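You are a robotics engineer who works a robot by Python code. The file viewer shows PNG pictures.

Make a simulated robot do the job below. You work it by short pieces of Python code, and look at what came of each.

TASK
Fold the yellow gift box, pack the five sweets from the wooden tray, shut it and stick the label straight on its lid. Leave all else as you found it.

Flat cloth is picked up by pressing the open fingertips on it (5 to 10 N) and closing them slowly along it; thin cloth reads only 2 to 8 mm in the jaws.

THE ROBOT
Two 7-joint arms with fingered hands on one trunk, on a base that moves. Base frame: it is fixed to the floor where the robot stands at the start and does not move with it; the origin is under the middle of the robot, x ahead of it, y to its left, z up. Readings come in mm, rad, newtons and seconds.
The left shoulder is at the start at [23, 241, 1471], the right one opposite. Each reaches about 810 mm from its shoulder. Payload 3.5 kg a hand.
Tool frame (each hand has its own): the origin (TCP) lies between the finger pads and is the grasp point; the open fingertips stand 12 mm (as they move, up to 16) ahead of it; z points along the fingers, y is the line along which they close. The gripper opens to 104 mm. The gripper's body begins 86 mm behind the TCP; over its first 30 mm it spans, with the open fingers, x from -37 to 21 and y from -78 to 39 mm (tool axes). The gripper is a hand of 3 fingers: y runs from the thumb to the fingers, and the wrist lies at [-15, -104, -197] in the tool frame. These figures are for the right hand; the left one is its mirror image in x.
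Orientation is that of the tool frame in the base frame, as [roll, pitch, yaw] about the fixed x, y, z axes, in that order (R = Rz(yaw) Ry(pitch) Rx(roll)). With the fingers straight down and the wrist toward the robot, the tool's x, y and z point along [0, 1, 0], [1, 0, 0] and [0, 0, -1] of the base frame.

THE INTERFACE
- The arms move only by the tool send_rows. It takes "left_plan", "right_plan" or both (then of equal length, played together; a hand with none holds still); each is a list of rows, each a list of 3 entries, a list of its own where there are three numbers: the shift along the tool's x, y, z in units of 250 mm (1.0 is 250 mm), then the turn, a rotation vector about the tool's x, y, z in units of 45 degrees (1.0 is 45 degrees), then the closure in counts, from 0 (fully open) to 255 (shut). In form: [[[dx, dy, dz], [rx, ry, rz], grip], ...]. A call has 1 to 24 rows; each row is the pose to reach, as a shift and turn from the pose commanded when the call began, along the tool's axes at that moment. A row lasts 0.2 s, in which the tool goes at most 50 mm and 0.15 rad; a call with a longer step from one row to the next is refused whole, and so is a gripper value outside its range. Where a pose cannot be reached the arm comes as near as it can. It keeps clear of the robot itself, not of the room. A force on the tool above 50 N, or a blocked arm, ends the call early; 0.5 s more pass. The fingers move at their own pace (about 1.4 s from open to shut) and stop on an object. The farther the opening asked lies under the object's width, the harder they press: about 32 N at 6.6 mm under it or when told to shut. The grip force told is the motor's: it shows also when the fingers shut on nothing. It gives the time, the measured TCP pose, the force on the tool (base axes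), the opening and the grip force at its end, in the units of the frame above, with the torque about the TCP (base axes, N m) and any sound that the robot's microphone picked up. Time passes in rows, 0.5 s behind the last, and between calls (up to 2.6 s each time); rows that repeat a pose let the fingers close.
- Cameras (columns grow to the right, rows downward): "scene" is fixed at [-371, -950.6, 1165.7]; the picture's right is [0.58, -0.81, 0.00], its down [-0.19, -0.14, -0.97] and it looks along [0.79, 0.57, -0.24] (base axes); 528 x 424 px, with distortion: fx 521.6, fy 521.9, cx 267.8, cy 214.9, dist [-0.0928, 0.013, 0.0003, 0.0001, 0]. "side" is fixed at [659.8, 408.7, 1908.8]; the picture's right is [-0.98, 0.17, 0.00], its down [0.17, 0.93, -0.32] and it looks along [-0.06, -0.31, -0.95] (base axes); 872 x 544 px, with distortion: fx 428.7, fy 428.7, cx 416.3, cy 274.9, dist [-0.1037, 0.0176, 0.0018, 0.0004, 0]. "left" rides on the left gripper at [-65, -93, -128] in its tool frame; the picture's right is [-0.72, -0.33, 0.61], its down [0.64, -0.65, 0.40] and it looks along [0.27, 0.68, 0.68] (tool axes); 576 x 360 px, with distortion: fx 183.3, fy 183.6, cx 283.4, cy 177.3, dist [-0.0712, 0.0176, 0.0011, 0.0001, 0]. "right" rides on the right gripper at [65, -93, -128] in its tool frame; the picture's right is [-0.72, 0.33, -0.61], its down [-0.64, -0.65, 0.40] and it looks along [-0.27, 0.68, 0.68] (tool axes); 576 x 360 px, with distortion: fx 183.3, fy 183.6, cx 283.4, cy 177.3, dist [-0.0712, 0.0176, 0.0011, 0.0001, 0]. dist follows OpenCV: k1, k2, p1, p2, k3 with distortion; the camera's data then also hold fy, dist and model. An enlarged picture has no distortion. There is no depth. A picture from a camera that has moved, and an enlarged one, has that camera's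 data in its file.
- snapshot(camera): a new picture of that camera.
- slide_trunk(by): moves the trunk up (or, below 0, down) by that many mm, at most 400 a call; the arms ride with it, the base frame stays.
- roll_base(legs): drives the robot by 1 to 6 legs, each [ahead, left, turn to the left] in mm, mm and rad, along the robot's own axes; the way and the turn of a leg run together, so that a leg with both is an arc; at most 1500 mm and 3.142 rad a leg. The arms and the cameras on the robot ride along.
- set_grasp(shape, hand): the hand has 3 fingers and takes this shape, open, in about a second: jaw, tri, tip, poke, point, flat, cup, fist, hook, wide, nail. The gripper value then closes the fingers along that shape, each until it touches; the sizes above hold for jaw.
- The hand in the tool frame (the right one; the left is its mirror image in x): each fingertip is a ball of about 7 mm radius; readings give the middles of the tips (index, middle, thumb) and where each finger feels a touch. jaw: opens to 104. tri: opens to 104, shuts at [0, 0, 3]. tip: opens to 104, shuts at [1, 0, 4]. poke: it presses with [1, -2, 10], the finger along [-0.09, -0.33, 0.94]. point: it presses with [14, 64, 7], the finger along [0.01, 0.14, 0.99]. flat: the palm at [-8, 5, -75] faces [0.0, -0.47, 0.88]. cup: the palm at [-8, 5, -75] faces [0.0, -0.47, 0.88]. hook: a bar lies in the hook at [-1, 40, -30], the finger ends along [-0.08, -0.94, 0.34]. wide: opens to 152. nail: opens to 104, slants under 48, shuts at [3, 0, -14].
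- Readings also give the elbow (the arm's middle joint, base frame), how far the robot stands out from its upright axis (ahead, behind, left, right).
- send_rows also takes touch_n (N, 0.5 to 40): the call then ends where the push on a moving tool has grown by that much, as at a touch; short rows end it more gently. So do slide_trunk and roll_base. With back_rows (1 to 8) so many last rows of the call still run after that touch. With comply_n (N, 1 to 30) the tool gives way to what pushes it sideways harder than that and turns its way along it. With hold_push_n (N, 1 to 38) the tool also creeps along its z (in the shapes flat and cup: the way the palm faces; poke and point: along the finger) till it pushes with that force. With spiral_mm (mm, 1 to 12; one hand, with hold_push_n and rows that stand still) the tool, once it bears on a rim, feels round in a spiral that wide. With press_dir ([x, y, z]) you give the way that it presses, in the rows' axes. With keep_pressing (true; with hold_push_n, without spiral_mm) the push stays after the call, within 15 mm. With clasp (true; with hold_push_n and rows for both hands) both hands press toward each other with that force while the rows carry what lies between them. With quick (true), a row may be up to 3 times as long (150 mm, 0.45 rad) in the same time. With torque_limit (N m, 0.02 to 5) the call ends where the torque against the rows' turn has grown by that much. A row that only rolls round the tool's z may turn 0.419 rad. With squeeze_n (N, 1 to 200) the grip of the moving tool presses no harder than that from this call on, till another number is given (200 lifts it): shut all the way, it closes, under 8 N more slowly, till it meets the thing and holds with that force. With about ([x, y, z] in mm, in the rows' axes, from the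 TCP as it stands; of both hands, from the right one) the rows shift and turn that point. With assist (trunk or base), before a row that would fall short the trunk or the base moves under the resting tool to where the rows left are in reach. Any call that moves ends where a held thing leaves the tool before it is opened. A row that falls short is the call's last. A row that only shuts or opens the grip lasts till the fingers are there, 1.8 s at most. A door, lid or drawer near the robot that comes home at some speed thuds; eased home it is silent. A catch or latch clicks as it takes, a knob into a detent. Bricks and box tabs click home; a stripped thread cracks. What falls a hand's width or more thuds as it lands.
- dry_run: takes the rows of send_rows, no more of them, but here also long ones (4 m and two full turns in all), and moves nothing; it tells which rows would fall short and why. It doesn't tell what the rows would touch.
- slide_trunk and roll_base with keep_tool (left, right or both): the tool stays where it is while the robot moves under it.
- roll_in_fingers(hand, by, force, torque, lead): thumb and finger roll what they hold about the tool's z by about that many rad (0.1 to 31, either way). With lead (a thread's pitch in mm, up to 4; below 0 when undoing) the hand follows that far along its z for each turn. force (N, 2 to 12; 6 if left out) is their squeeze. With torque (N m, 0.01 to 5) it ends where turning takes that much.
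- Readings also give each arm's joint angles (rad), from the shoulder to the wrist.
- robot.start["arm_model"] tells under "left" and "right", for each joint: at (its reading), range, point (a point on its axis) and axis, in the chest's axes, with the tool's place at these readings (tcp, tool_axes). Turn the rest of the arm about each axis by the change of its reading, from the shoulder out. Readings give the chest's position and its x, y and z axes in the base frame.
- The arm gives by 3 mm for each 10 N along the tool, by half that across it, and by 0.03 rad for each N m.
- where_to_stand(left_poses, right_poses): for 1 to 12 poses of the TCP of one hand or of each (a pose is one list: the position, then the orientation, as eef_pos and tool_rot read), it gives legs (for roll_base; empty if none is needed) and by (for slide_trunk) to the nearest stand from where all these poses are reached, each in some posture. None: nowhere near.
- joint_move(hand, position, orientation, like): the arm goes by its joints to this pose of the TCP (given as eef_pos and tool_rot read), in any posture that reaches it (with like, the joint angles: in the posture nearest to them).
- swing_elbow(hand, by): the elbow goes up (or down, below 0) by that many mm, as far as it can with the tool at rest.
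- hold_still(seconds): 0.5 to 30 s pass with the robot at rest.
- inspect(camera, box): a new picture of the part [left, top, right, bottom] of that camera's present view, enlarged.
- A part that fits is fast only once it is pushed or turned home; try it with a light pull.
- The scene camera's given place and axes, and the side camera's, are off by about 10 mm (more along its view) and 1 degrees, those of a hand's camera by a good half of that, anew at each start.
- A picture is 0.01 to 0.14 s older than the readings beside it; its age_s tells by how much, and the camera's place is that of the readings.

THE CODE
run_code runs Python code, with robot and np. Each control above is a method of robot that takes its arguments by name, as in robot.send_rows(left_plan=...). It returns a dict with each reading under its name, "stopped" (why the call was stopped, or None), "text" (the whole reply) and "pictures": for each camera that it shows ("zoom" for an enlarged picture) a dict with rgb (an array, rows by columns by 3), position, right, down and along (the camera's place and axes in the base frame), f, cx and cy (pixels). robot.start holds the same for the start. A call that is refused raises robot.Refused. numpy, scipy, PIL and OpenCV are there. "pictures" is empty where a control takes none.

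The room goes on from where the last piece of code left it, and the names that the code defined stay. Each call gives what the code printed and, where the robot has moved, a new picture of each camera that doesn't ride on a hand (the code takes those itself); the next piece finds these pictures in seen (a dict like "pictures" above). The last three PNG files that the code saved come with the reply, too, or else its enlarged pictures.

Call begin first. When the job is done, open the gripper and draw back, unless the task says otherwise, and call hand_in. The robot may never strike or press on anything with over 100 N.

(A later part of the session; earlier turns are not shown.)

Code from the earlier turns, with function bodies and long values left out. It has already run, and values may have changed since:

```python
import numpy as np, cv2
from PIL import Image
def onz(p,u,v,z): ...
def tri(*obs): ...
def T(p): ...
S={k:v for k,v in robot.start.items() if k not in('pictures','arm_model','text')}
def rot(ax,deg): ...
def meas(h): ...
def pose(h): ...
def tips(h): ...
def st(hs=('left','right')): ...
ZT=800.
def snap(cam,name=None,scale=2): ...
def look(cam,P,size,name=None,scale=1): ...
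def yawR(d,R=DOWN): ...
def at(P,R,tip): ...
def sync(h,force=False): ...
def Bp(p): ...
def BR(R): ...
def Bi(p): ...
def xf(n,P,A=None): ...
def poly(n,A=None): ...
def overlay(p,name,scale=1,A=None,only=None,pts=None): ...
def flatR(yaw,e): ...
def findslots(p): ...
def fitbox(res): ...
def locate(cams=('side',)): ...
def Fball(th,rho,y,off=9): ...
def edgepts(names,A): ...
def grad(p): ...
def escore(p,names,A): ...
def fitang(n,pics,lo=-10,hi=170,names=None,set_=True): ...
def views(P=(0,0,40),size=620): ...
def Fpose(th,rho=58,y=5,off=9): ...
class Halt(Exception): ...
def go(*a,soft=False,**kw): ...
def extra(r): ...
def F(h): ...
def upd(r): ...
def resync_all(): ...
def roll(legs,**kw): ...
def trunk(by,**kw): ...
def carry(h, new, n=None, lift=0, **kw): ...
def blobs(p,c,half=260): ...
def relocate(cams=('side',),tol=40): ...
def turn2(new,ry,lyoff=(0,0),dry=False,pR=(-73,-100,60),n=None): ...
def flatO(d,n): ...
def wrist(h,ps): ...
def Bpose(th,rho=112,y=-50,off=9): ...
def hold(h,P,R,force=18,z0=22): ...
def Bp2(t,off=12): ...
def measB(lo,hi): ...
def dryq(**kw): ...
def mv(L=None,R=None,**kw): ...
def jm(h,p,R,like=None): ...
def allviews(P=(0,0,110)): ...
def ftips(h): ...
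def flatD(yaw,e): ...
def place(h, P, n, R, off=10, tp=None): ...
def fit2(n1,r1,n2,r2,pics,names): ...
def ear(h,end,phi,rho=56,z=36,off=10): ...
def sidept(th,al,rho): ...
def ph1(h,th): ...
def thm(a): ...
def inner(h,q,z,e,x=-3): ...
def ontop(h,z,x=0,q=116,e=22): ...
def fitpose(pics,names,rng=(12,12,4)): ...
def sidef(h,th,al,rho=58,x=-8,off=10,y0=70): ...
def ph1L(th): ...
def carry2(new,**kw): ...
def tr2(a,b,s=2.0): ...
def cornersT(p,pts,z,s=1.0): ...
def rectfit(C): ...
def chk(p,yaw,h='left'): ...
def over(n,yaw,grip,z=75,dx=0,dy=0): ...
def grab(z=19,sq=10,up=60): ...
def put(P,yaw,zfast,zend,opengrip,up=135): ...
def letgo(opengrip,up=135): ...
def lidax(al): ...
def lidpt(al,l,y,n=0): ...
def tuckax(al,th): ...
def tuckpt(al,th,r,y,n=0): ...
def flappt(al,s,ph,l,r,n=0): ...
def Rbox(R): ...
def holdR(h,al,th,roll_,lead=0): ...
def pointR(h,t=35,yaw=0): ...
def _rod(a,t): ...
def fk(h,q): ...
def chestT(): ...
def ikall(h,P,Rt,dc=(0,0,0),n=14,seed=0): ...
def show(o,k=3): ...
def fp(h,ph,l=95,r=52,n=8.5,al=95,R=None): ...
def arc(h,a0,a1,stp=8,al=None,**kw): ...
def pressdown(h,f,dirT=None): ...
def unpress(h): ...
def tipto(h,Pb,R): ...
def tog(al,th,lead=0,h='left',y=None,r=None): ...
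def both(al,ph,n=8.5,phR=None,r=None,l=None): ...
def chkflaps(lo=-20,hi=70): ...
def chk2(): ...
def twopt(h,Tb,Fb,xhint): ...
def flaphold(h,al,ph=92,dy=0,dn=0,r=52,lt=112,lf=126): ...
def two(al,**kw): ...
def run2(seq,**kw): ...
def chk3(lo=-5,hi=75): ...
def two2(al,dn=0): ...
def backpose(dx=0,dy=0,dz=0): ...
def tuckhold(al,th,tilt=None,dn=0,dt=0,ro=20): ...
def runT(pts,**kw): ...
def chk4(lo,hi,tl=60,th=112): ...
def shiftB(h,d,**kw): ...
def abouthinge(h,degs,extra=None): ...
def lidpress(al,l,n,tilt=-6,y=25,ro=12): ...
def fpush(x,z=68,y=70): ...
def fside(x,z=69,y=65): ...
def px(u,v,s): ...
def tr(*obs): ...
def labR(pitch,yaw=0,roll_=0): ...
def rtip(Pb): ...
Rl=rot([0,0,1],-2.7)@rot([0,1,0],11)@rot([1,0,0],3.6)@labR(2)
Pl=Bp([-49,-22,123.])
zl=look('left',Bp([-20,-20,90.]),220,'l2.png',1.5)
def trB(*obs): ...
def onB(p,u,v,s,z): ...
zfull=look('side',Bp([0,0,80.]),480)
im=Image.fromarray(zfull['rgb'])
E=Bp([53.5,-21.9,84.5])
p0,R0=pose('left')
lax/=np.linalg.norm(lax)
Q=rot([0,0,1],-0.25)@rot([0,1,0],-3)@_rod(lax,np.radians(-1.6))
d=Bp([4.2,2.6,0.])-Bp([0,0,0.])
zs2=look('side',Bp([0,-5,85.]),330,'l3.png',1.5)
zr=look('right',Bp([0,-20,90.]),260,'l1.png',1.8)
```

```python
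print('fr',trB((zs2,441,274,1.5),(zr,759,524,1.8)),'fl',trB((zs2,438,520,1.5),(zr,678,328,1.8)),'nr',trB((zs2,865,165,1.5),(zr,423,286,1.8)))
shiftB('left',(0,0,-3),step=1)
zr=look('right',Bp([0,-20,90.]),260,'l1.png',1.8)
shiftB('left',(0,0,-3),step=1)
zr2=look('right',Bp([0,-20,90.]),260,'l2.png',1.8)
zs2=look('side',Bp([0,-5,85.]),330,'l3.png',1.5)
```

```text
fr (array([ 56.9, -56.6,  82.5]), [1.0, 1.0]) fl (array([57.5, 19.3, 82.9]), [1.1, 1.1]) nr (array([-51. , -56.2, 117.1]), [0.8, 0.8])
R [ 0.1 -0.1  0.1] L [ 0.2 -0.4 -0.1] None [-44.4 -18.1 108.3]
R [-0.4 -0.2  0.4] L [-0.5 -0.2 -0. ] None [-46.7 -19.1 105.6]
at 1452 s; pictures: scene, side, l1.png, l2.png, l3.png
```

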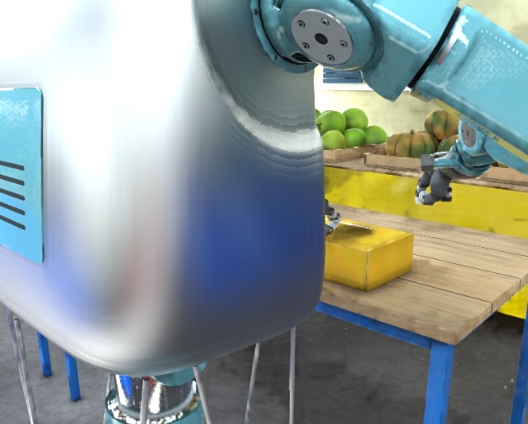

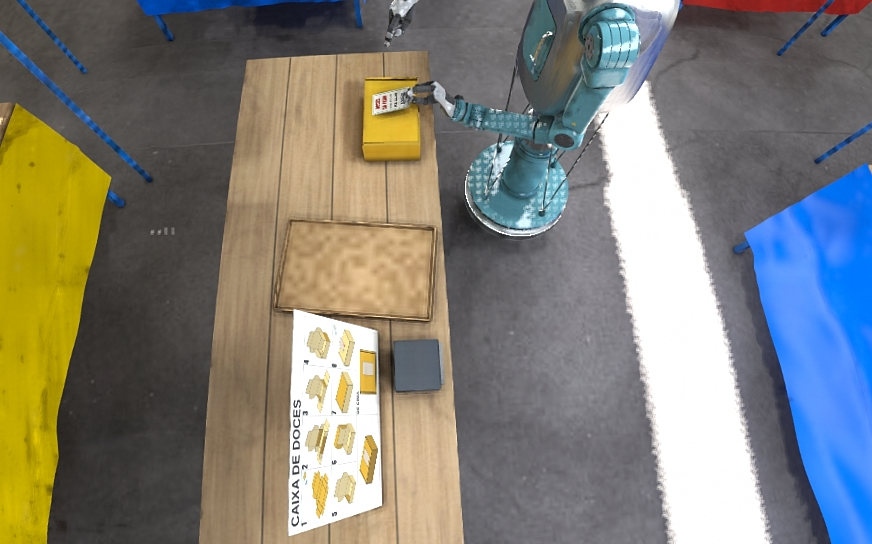

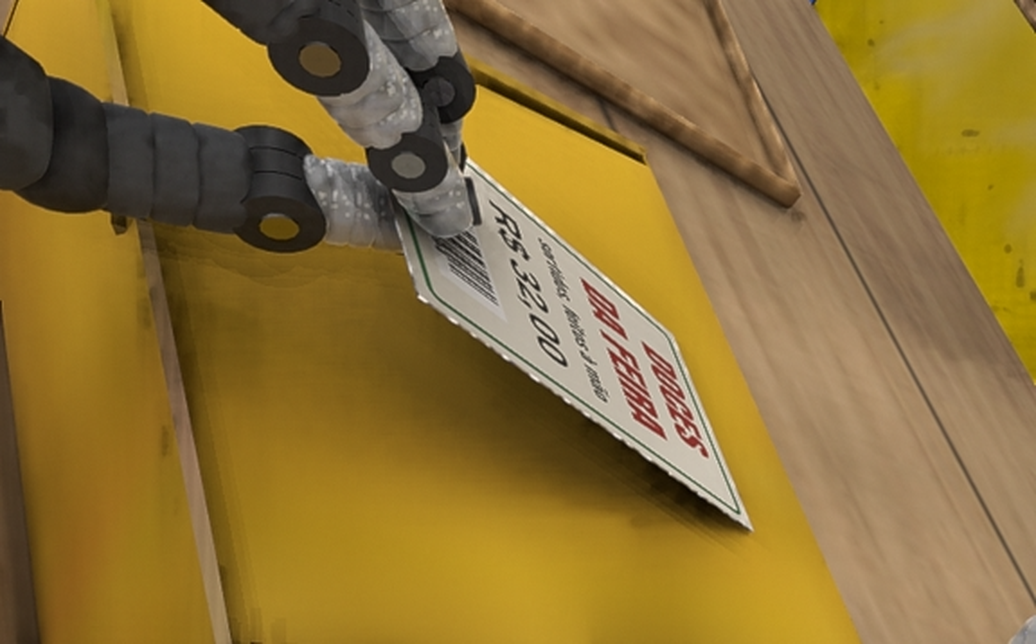

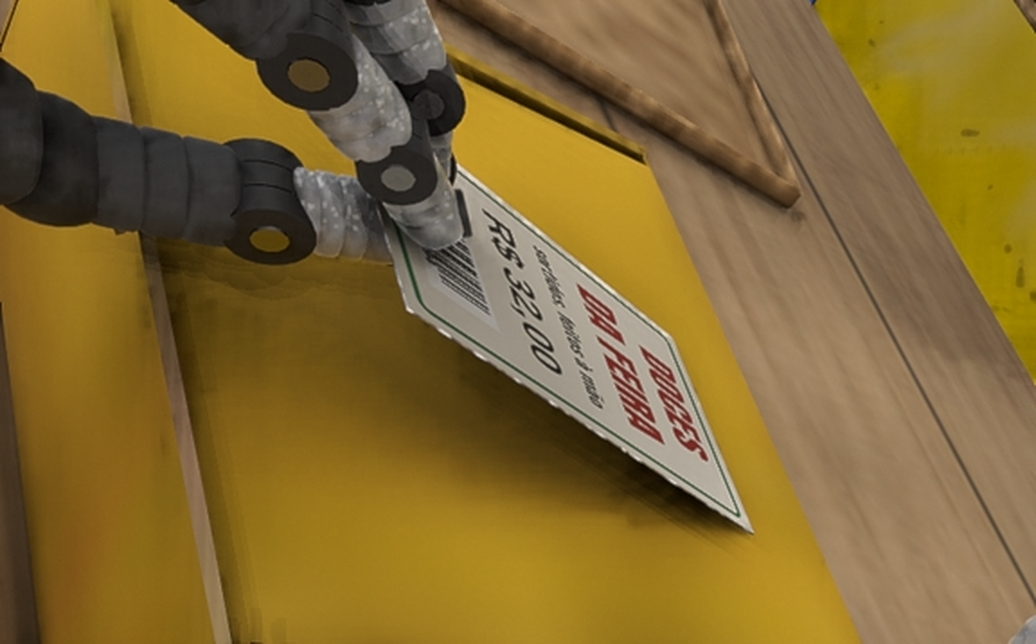

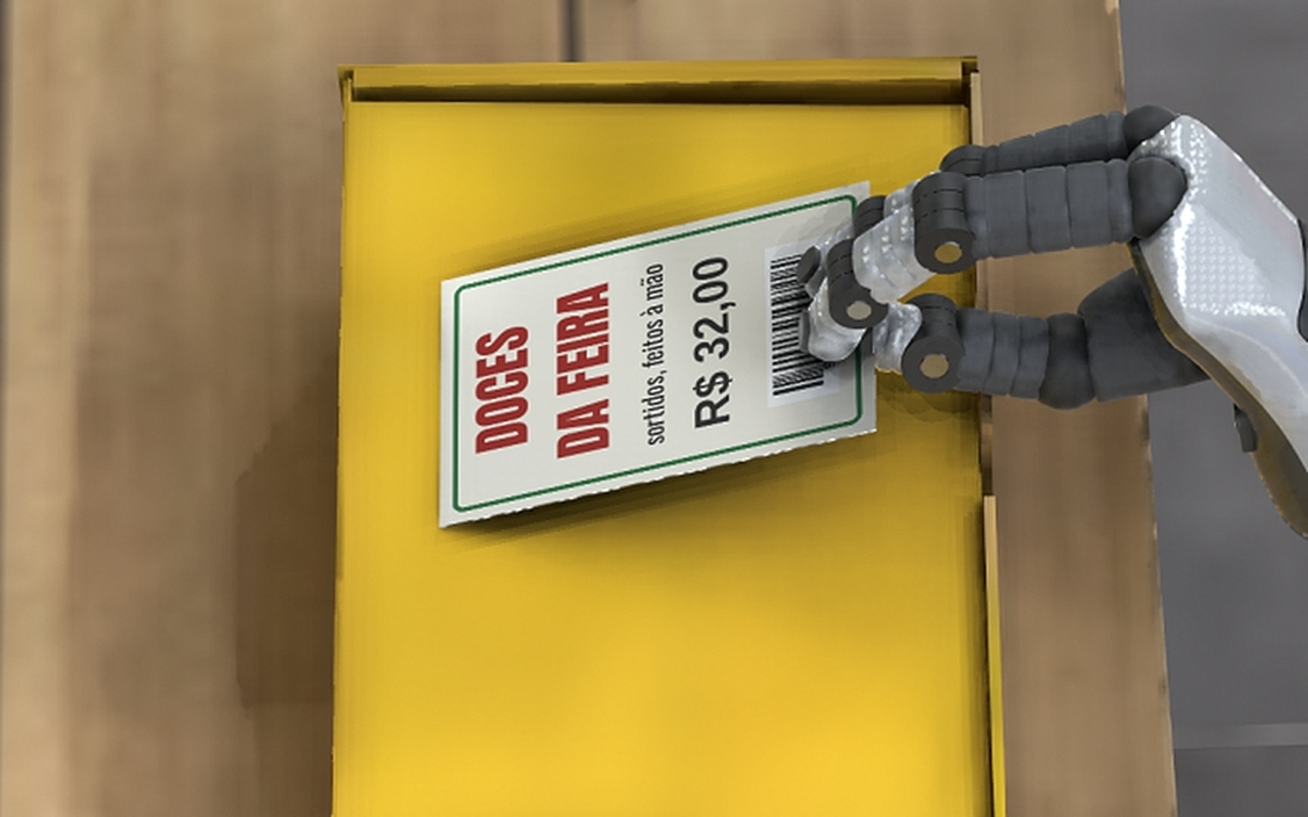

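```python
print(onB(zs2,441,281,1.5,80),onB(zs2,440,528,1.5,80))
mv(R=[rtip((47,-60,135)),rtip((48,-18,112)),rtip((48,-18,98))],step=20)
go(R=[rtip((48,-18,86))],step=1.0,touch_n=1.5,quiet=True,soft=True)
print(np.round(Bi(tips('right')[0]),1),F('right'),F('left'),S['stopped'])
pressdown('right',3)
print(np.round(Bi(tips('right')[0]),1),F('right'),F('left'))
zs2=look('side',Bp([0,-5,85.]),330,'l3.png',1.3)
zc=look('scene',Bp([0,-20,90.]),220,'l1.png',1.5)
```

```text
[ 56.3 -55.8  80. ] [56.3 20.2 80. ]
R p [-12.4 -86.9  75.8] z [ 0.19  0.18 -0.97] y [0.69 0.67 0.26] F [ 0.6 -0.1  0.8] gap 0.2 gf 0.0 elbz 243.0 {'touch': [None, None, [18.2, 5.8, -20.5]]}
STOPPED stopped in row 8 (right hand): the force on the tool changed by as much as was asked; the commanded pose now lies on the row's line, as far along as the tool got
[ 47.1 -18.5  91.6] [ 0.6 -0.1  0.8] [ 0.3  1.3 -1.3] stopped in row 8 (right hand): the force on the tool changed by as much as was asked; the commanded pose now lies on the row's line, as far along as the tool got
  >> right_still pressing with: 3
press [ 0.6 -0.9  2.6] [ 12.8 -71.4  74.8] None
[ 46.3 -19.   90.6] [ 0.6 -0.9  2.5] [-0.5  0.5 -1.1]
at 1459 s; pictures: scene, side, l3.png, l1.png
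```

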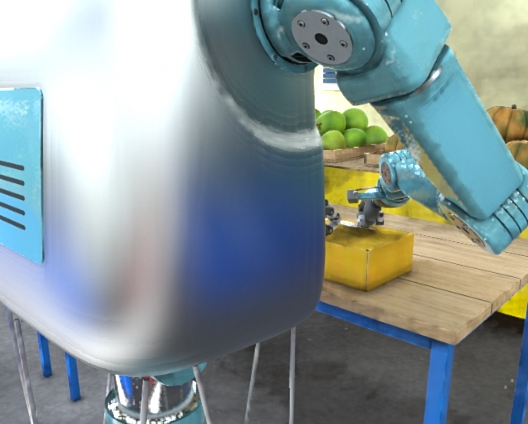

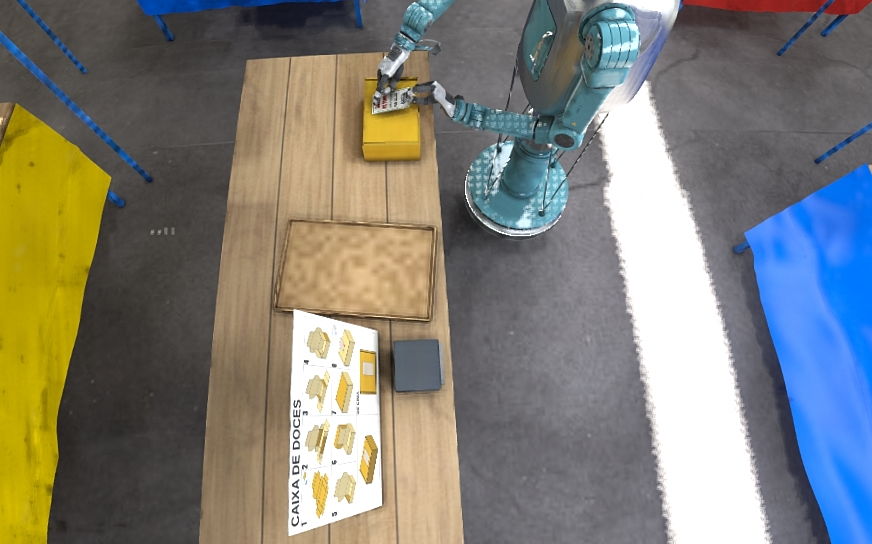

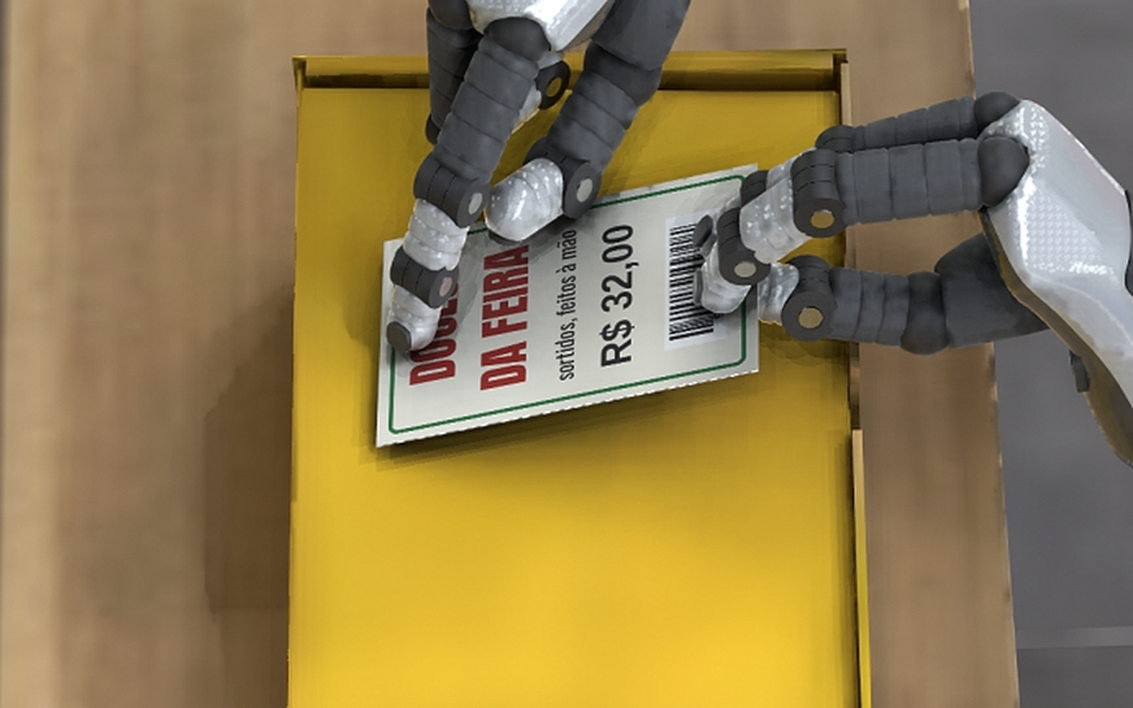

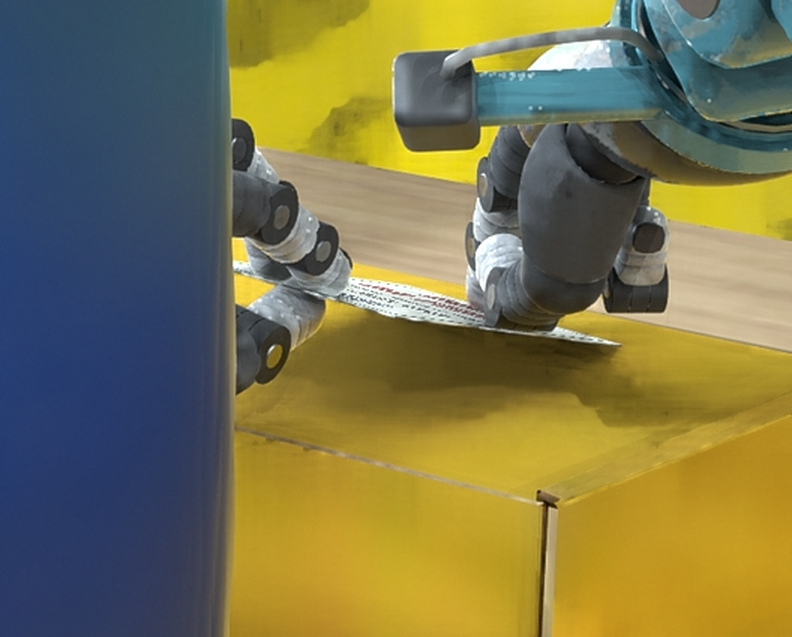

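```python
p0,R0=pose('right')
go(R=[(p0+np.array([0,0,18.]),R0)],step=5,quiet=True,soft=True)
zs2=look('side',Bp([0,-5,85.]),330,'l2.png',1.3)
RpT=pointR('right',-2,30)
mv(R=[rtip((48,-18,112)),rtip((48,-18,98))],step=15)
go(R=[rtip((48,-18,86))],step=1.0,touch_n=1.5,quiet=True,soft=True)
print(np.round(Bi(tips('right')[0]),1),F('right'),F('left'),S['stopped'])
pressdown('right',3)
st()
zs2=look('side',Bp([0,-5,85.]),330,'l3.png',1.3)
zc=look('scene',Bp([0,-20,90.]),220,'l1.png',1.5)
```

```text
R p [  1.5 -97.4  92.1] z [-0.02 -0.03 -1.  ] y [ 0.51  0.86 -0.03] F [-0.5  1.1  1.6] gap 0.2 gf 0.1 elbz 303.0 {'touch': [[15.6, 61.8, 6.0], None, None]}
STOPPED stopped in row 9 (right hand): the force on the tool changed by as much as was asked; the commanded pose now lies on the row's line, as far along as the tool got
[ 47.1 -19.7  90. ] [-0.5  1.1  1.6] [-0.8  0.2  0.6] stopped in row 9 (right hand): the force on the tool changed by as much as was asked; the commanded pose now lies on the row's line, as far along as the tool got
  >> right_still pressing with: 3
press [-0.1 -0.5  2.6] [ 29.3 -81.4  90.9] None
L p [-72.6 -35.5 111.5] z [ 0.98 -0.04 -0.17] y [ 0.17 -0.05  0.98] F [ 0.1  0.1 -0.4] gap 0.3 gf 9.7 elbz 141.0 {'touch': [[-6.9, -0.1, 3.4], [11.3, -0.7, 2.4], [0.7, -1.1, 3.0]]}
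R p [  3.  -97.6  90.9] z [-0.01 -0.03 -1.  ] y [ 0.51  0.86 -0.03] F [-0.1 -0.5  2.5] gap 96.2 gf 0.1 elbz 303.0 {'touch': [[16.6, 64.7, 5.0], None, None]}
at 1466 s; pictures: scene, side, l2.png, l3.png, l1.png
```

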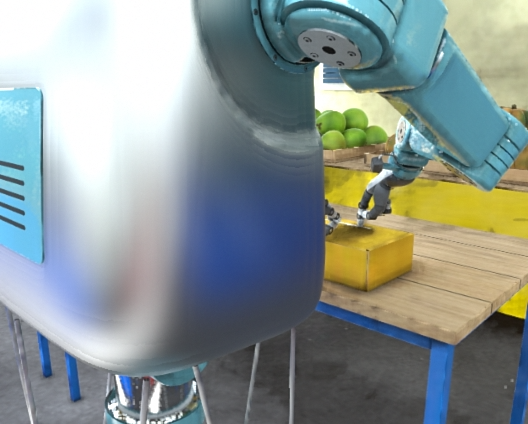

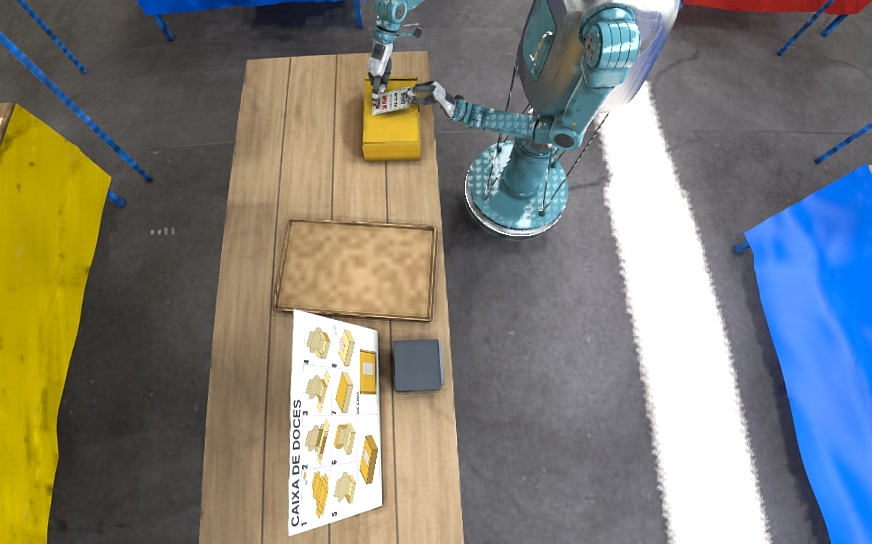

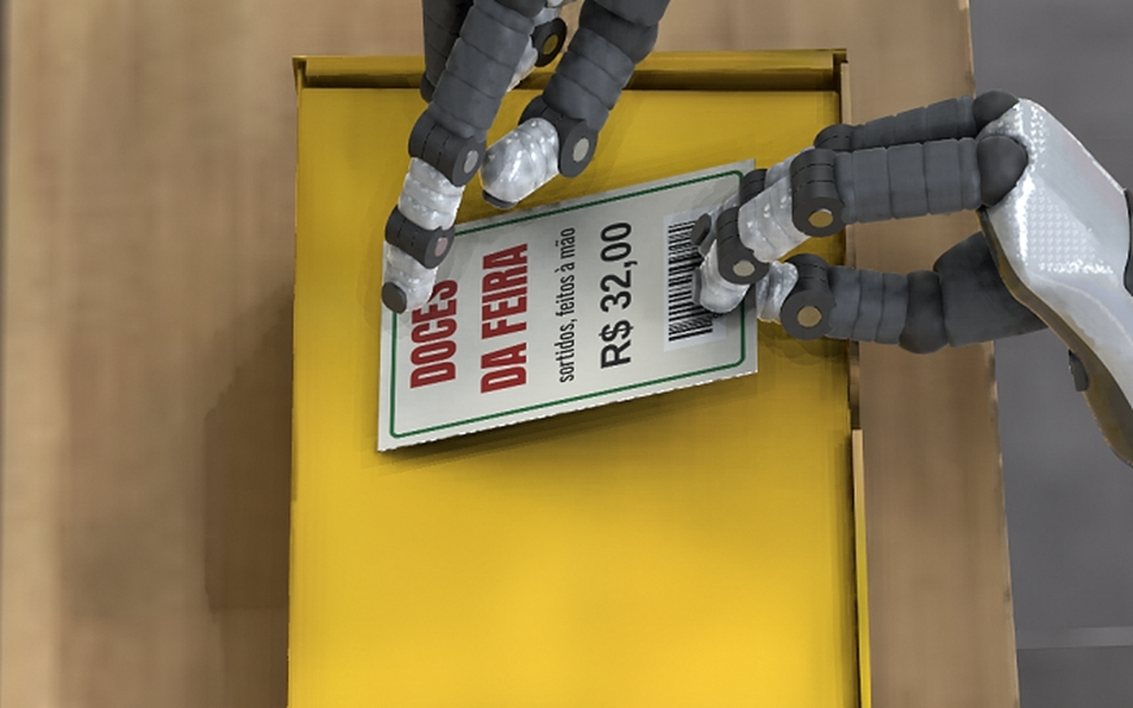

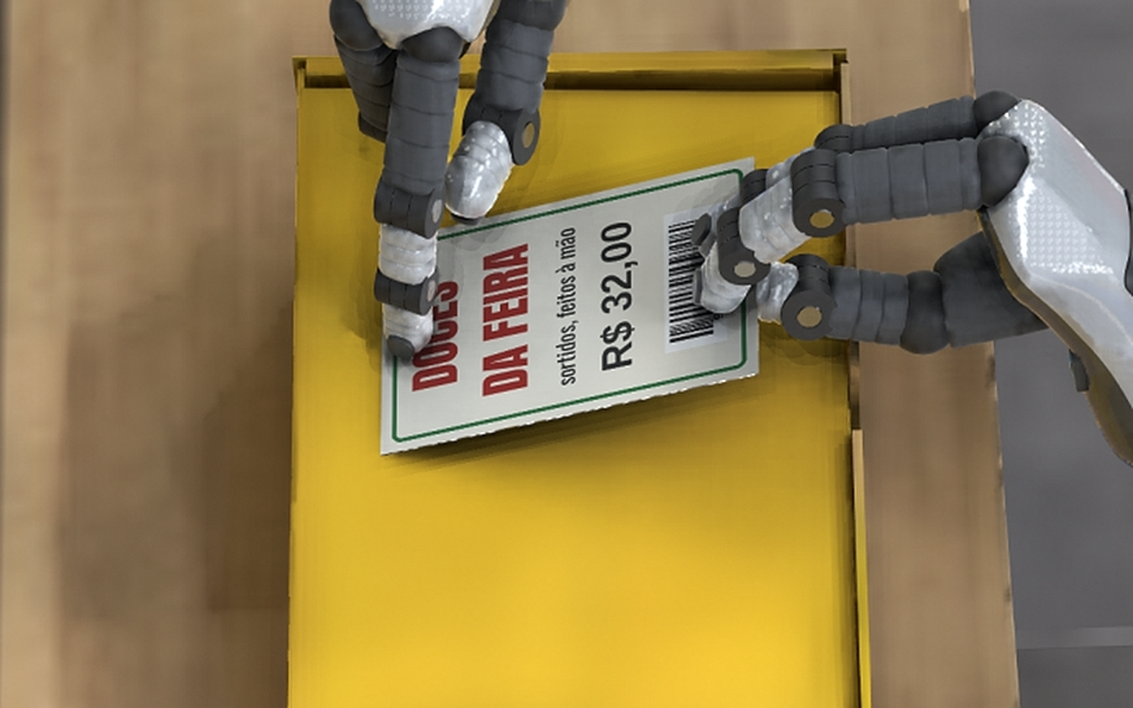

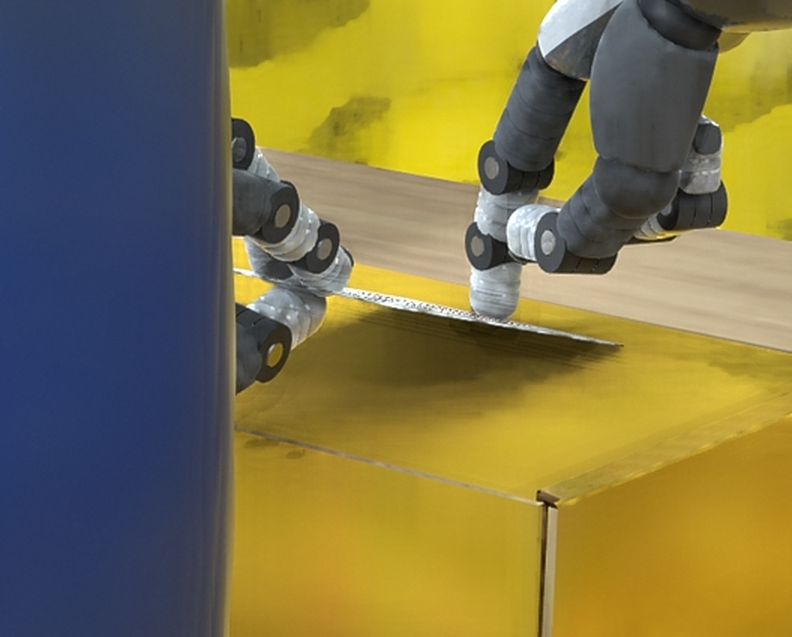

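```python
go(L=[(None,None,228)],hold=3,quiet=True,soft=True)
print(S['left_finger_gap'],F('left'),F('right'),np.round([Bi(t) for t in tips('left')],1))
z0=look('side',Bp([0,-5,85.]),330,'l2.png',1.3)
shiftB('left',(-8,0,0),step=1.5)
shiftB('left',(-14,0,-2),step=1.5)
shiftB('left',(-25,0,0),step=6,hold=6)
st()
zs2=look('side',Bp([0,-5,80.]),330,'l3.png',1.5)
zc=look('scene',Bp([0,-20,90.]),220,'l1.png',1.5)
```

```text
>> right_still pressing with: 3
9.2 [-0.4 -0.1 -0.2] [ 0.2 -0.5  2.6] [[-41.6 -26.8 120.6]
 [-41.6  -9.3 121.3]
 [-46.3 -19.2  99.1]]
  >> right_still pressing with: 3
R [0.2 0.4 2.9] L [-0.1  0.3 -0.1] None [-54.  -17.5  99.2]
  >> right_still pressing with: 3
R [-0.6 -0.8  2.5] L [-0.1 -0.1 -0. ] None [-66.3 -18.8  95.3]
  >> right_still pressing with: 3
R [-0.  -0.6  2.8] L [0.1 0.2 0. ] None [-92.2 -19.8  96. ]
L p [-119.   -35.   109.5] z [ 0.98 -0.04 -0.17] y [ 0.17 -0.05  0.98] F [0.1 0.2 0.1] gap 12.8 gf 0.0 elbz 143.0 
R p [  1.2 -97.8  88.2] z [-0.02 -0.03 -1.  ] y [ 0.51  0.86 -0.03] F [-0.  -0.6  2.8] gap 96.2 gf 0.0 elbz 303.0 {'touch': [[11.8, 65.0, 6.3], None, None]}
at 1475 s; pictures: scene, side, l2.png, l3.png, l1.png
```

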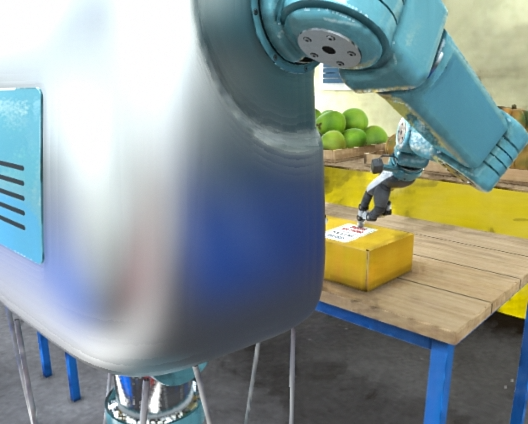

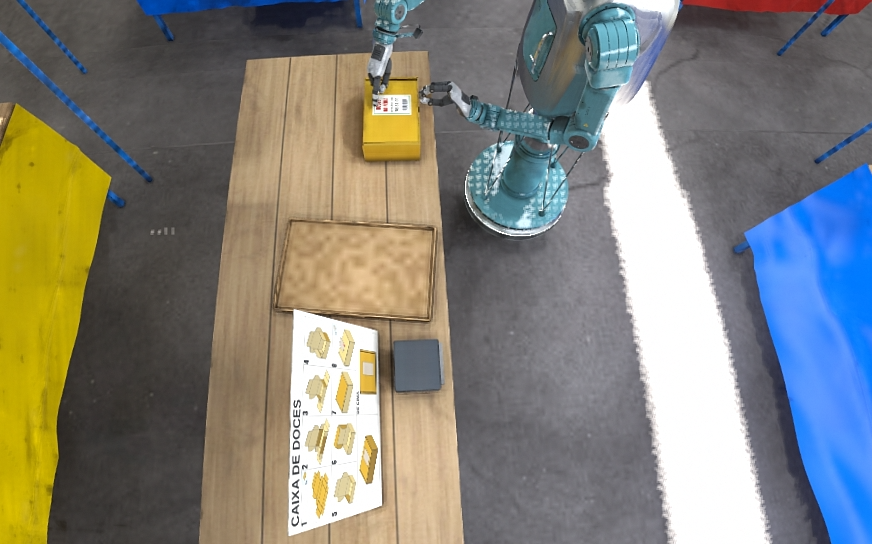

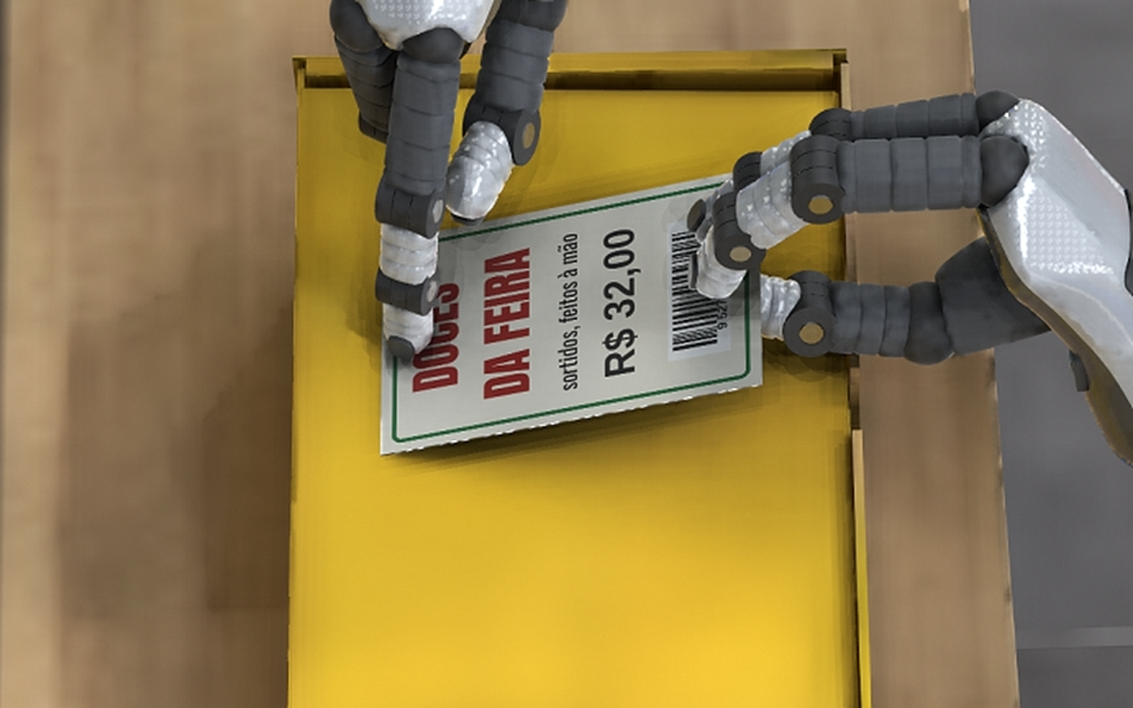

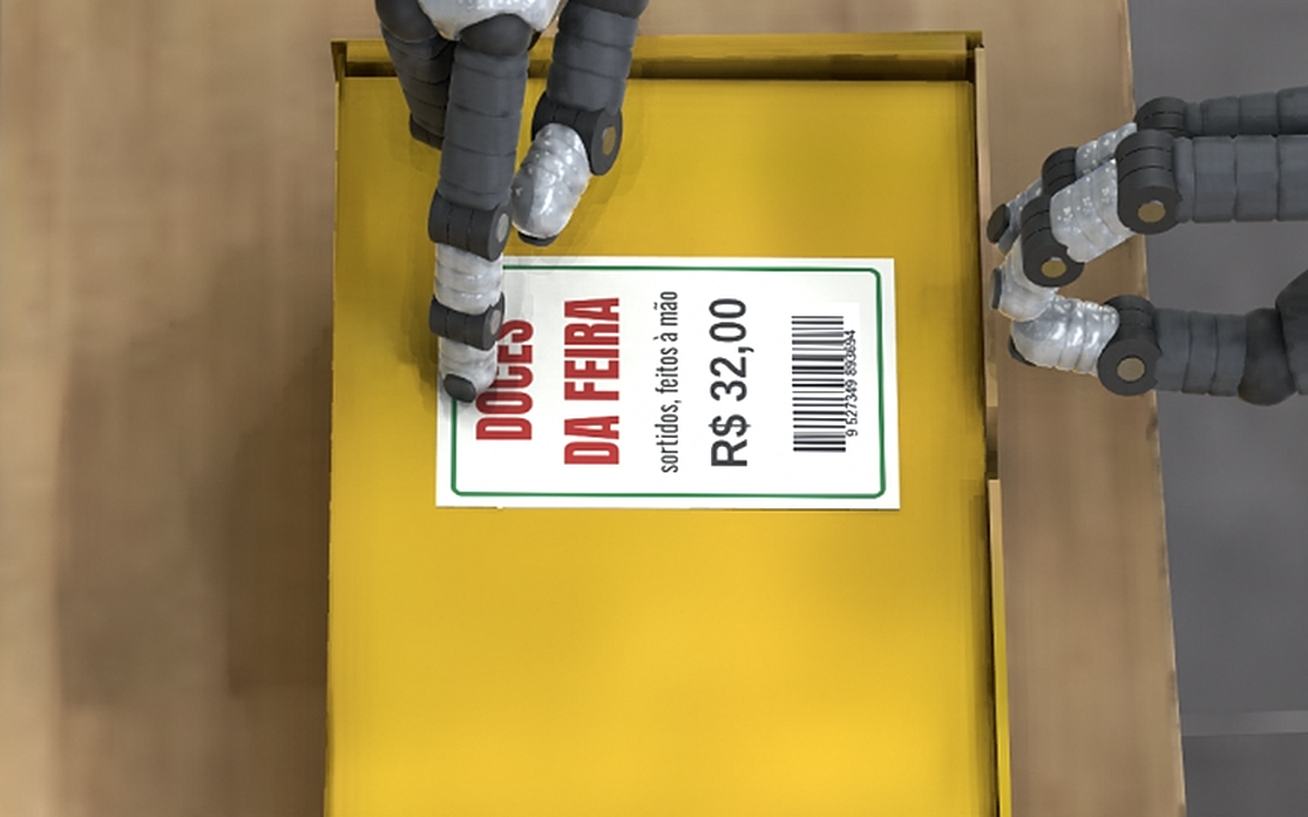

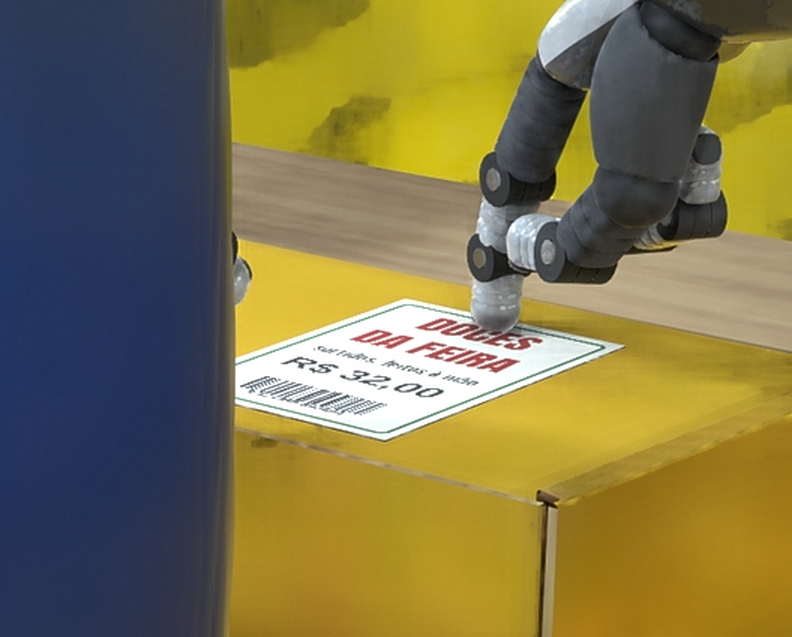

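```python
st()
```

```text
L p [-119.   -35.   109.5] z [ 0.98 -0.04 -0.17] y [ 0.17 -0.05  0.98] F [0.1 0.2 0.1] gap 12.8 gf 0.0 elbz 143.0 
R p [  1.2 -97.8  88.2] z [-0.02 -0.03 -1.  ] y [ 0.51  0.86 -0.03] F [-0.  -0.6  2.8] gap 96.2 gf 0.0 elbz 303.0 {'touch': [[11.8, 65.0, 6.3], None, None]}
at 1475 s; pictures: none, as the robot has not moved
```

```python
p=snap('side','a.png',1.3)
p2=snap('scene','b.png',2)
pl,Rl=pose('left')
print(pl, Bi(pl))
for d in [(-30,0,10),(-50,0,30),(-40,40,40),(-40,100,60),(-20,150,80)]:
    print(d, dryq(L=[(pl+np.array(d,float),Rl)]))
print([Bi(t).round(1) for t in tips('left')],[Bi(t).round(1) for t in tips('right')])
```

```text
[-118.7  -34.2  109.5] [-93.4 -19.9 109.5]
(-30, 0, 10) None
(-50, 0, 30) None
(-40, 40, 40) None
(-40, 100, 60) None
(-20, 150, 80) None
[array([-87.9, -27.8, 120. ]), array([-87.1,  -9.2, 120.7]), array([-92.2, -19.8,  96. ])] [array([ 47.1, -21.3,  86. ]), array([ 33.7, -91.3, 145.7]), array([ 27.2, -45.1, 114.7])]
at 1475 s; pictures: scene, side, a.png, b.png
```

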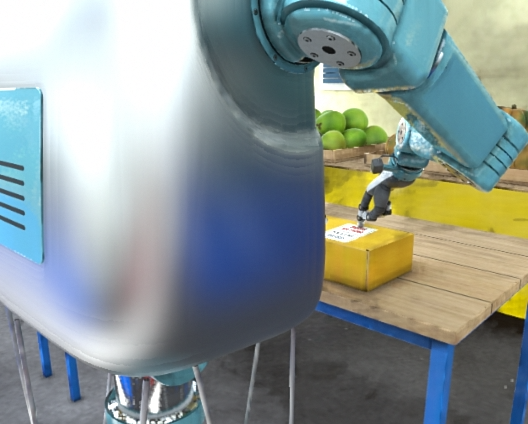

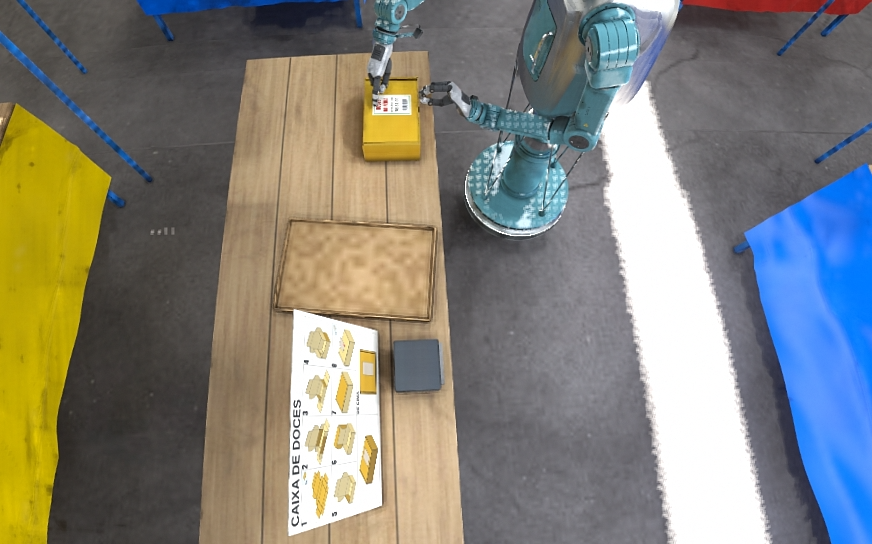

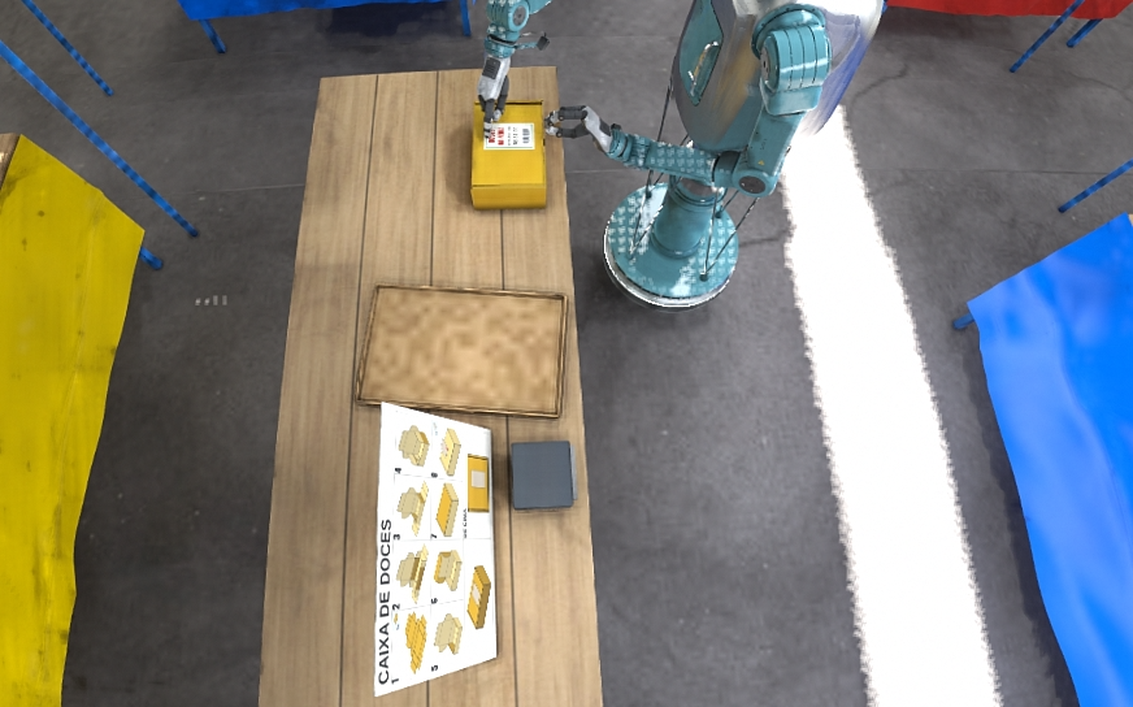

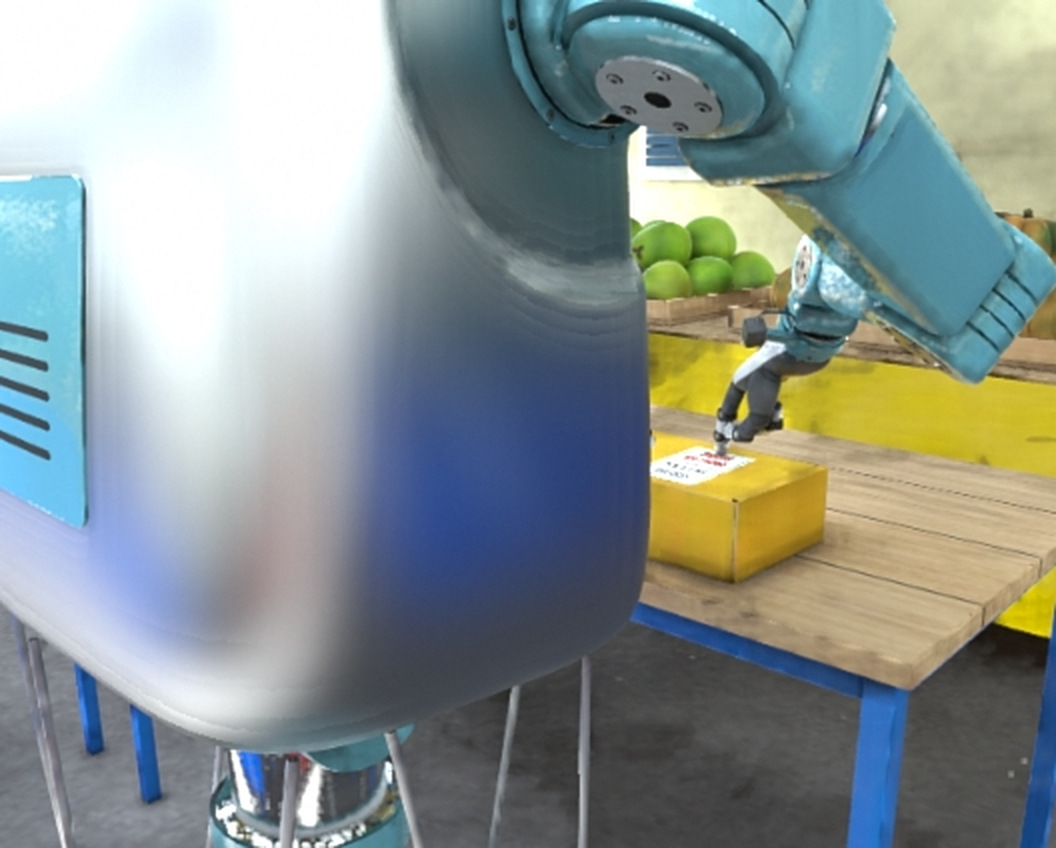

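```python
pl,Rl=pose('left')
mv(L=[(pl+np.array([-30,0,15.]),Rl),(pl+np.array([-40,100,70.]),Rl),(pl+np.array([-20,170,100.]),Rl)],step=15)
st()
pressdown('right',7)
print([Bi(t).round(1) for t in tips('right')])
p=look('side',Bp([0,-5,80.]),330,'a.png',1.3)
```

```text
>> right_still pressing with: 3
L p [-138.6  137.   209.2] z [ 0.98 -0.04 -0.18] y [ 0.17 -0.05  0.98] F [-0.2 -0.3  0.3] gap 12.8 gf 0.1 elbz 183.0 
R p [  1.1 -97.8  87.8] z [-0.02 -0.03 -1.  ] y [ 0.51  0.86 -0.03] F [ 0.2 -0.4  1.7] gap 96.2 gf 0.0 elbz 303.0 {'touch': [[12.8, 65.6, 5.3], None, None]}
  >> right_still pressing with: 7
press [-0.4 -0.9  6.2] [ 29.  -81.7  86.4] None
[array([ 48.4, -20.7,  85.4]), array([ 34.9, -92.1, 143.8]), array([ 29.3, -45.3, 112.7])]
at 1481 s; pictures: scene, side, a.png
```

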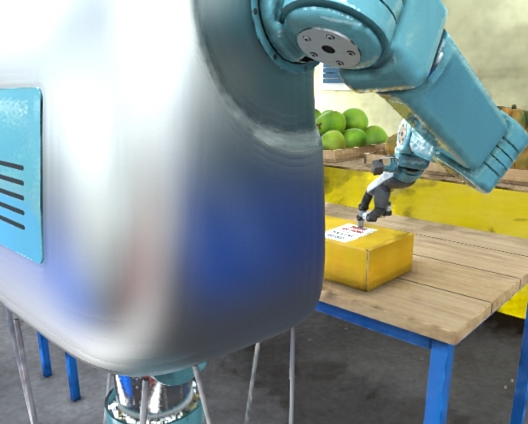

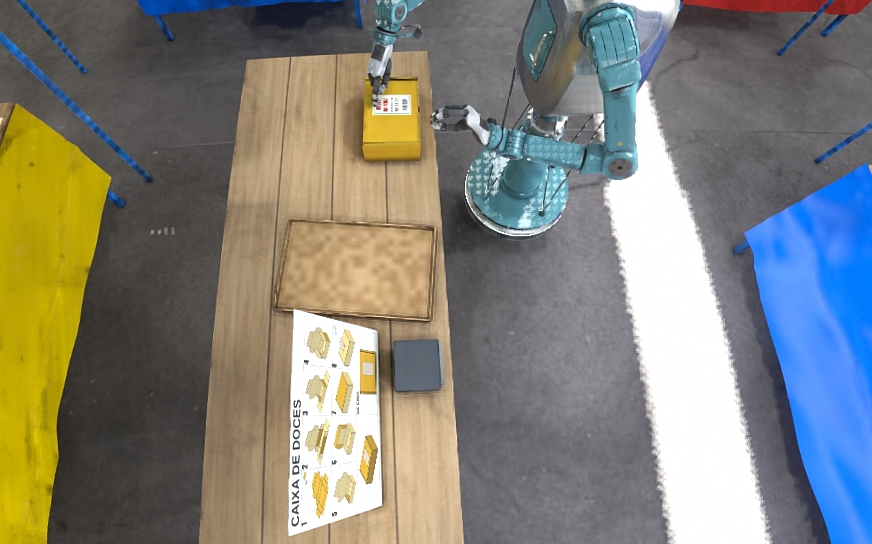

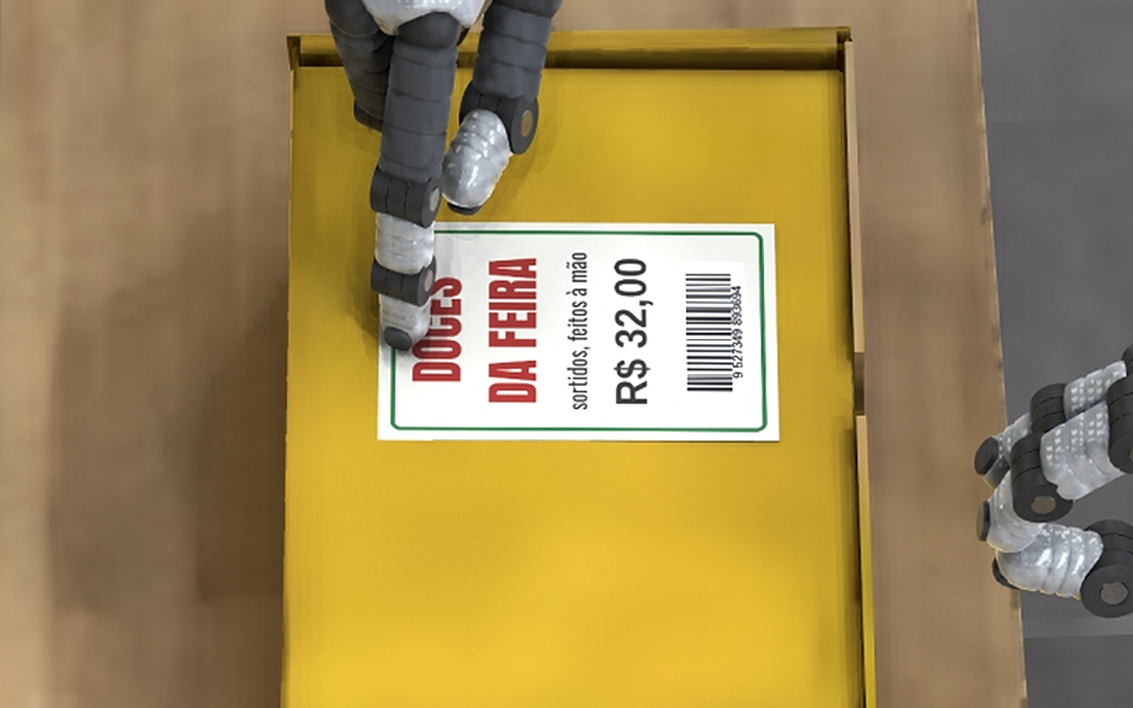

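```python
def lift_r(dz=15):
    p0,R0=meas('right'); pc,Rc=pose('right')
    go(R=[(pc+np.array([0,0,dz]),Rc)],step=5,quiet=True)
def press_at(x,y,f=8,hold=1.0):
    mv(R=[rtip((x,y,102))],step=20,hold=1)
    mv(R=[rtip((x,y,90))],step=6,hold=1)
    go(R=[rtip((x,y,80))],step=1.5,touch_n=1.5,quiet=True,soft=True)
    print('touch',Bi(tips('right')[0]).round(1),F('right'))
    pressdown('right',f)
    upd(robot.hold_still(seconds=hold)); 
    print('held',Bi(tips('right')[0]).round(1),F('right'),[ (k,S[k]) for k in S if 'sound' in k])
print(pose('right')[0], meas('right')[0])
lift_r(20)
st(('right',))
p=look('side',Bp([0,-5,80.]),330,'a.png',1.3)
```

```text
[  2.8 -97.8  84.5] [  2.7 -97.9  86.4]
R p [  3.1 -98.5 103.2] z [-0.02 -0.03 -1.  ] y [ 0.51  0.86 -0.03] F [ 0.4 -0.2 -0.3] gap 96.2 gf 0.0 elbz 308.0
at 1483 s; pictures: scene, side, a.png
```

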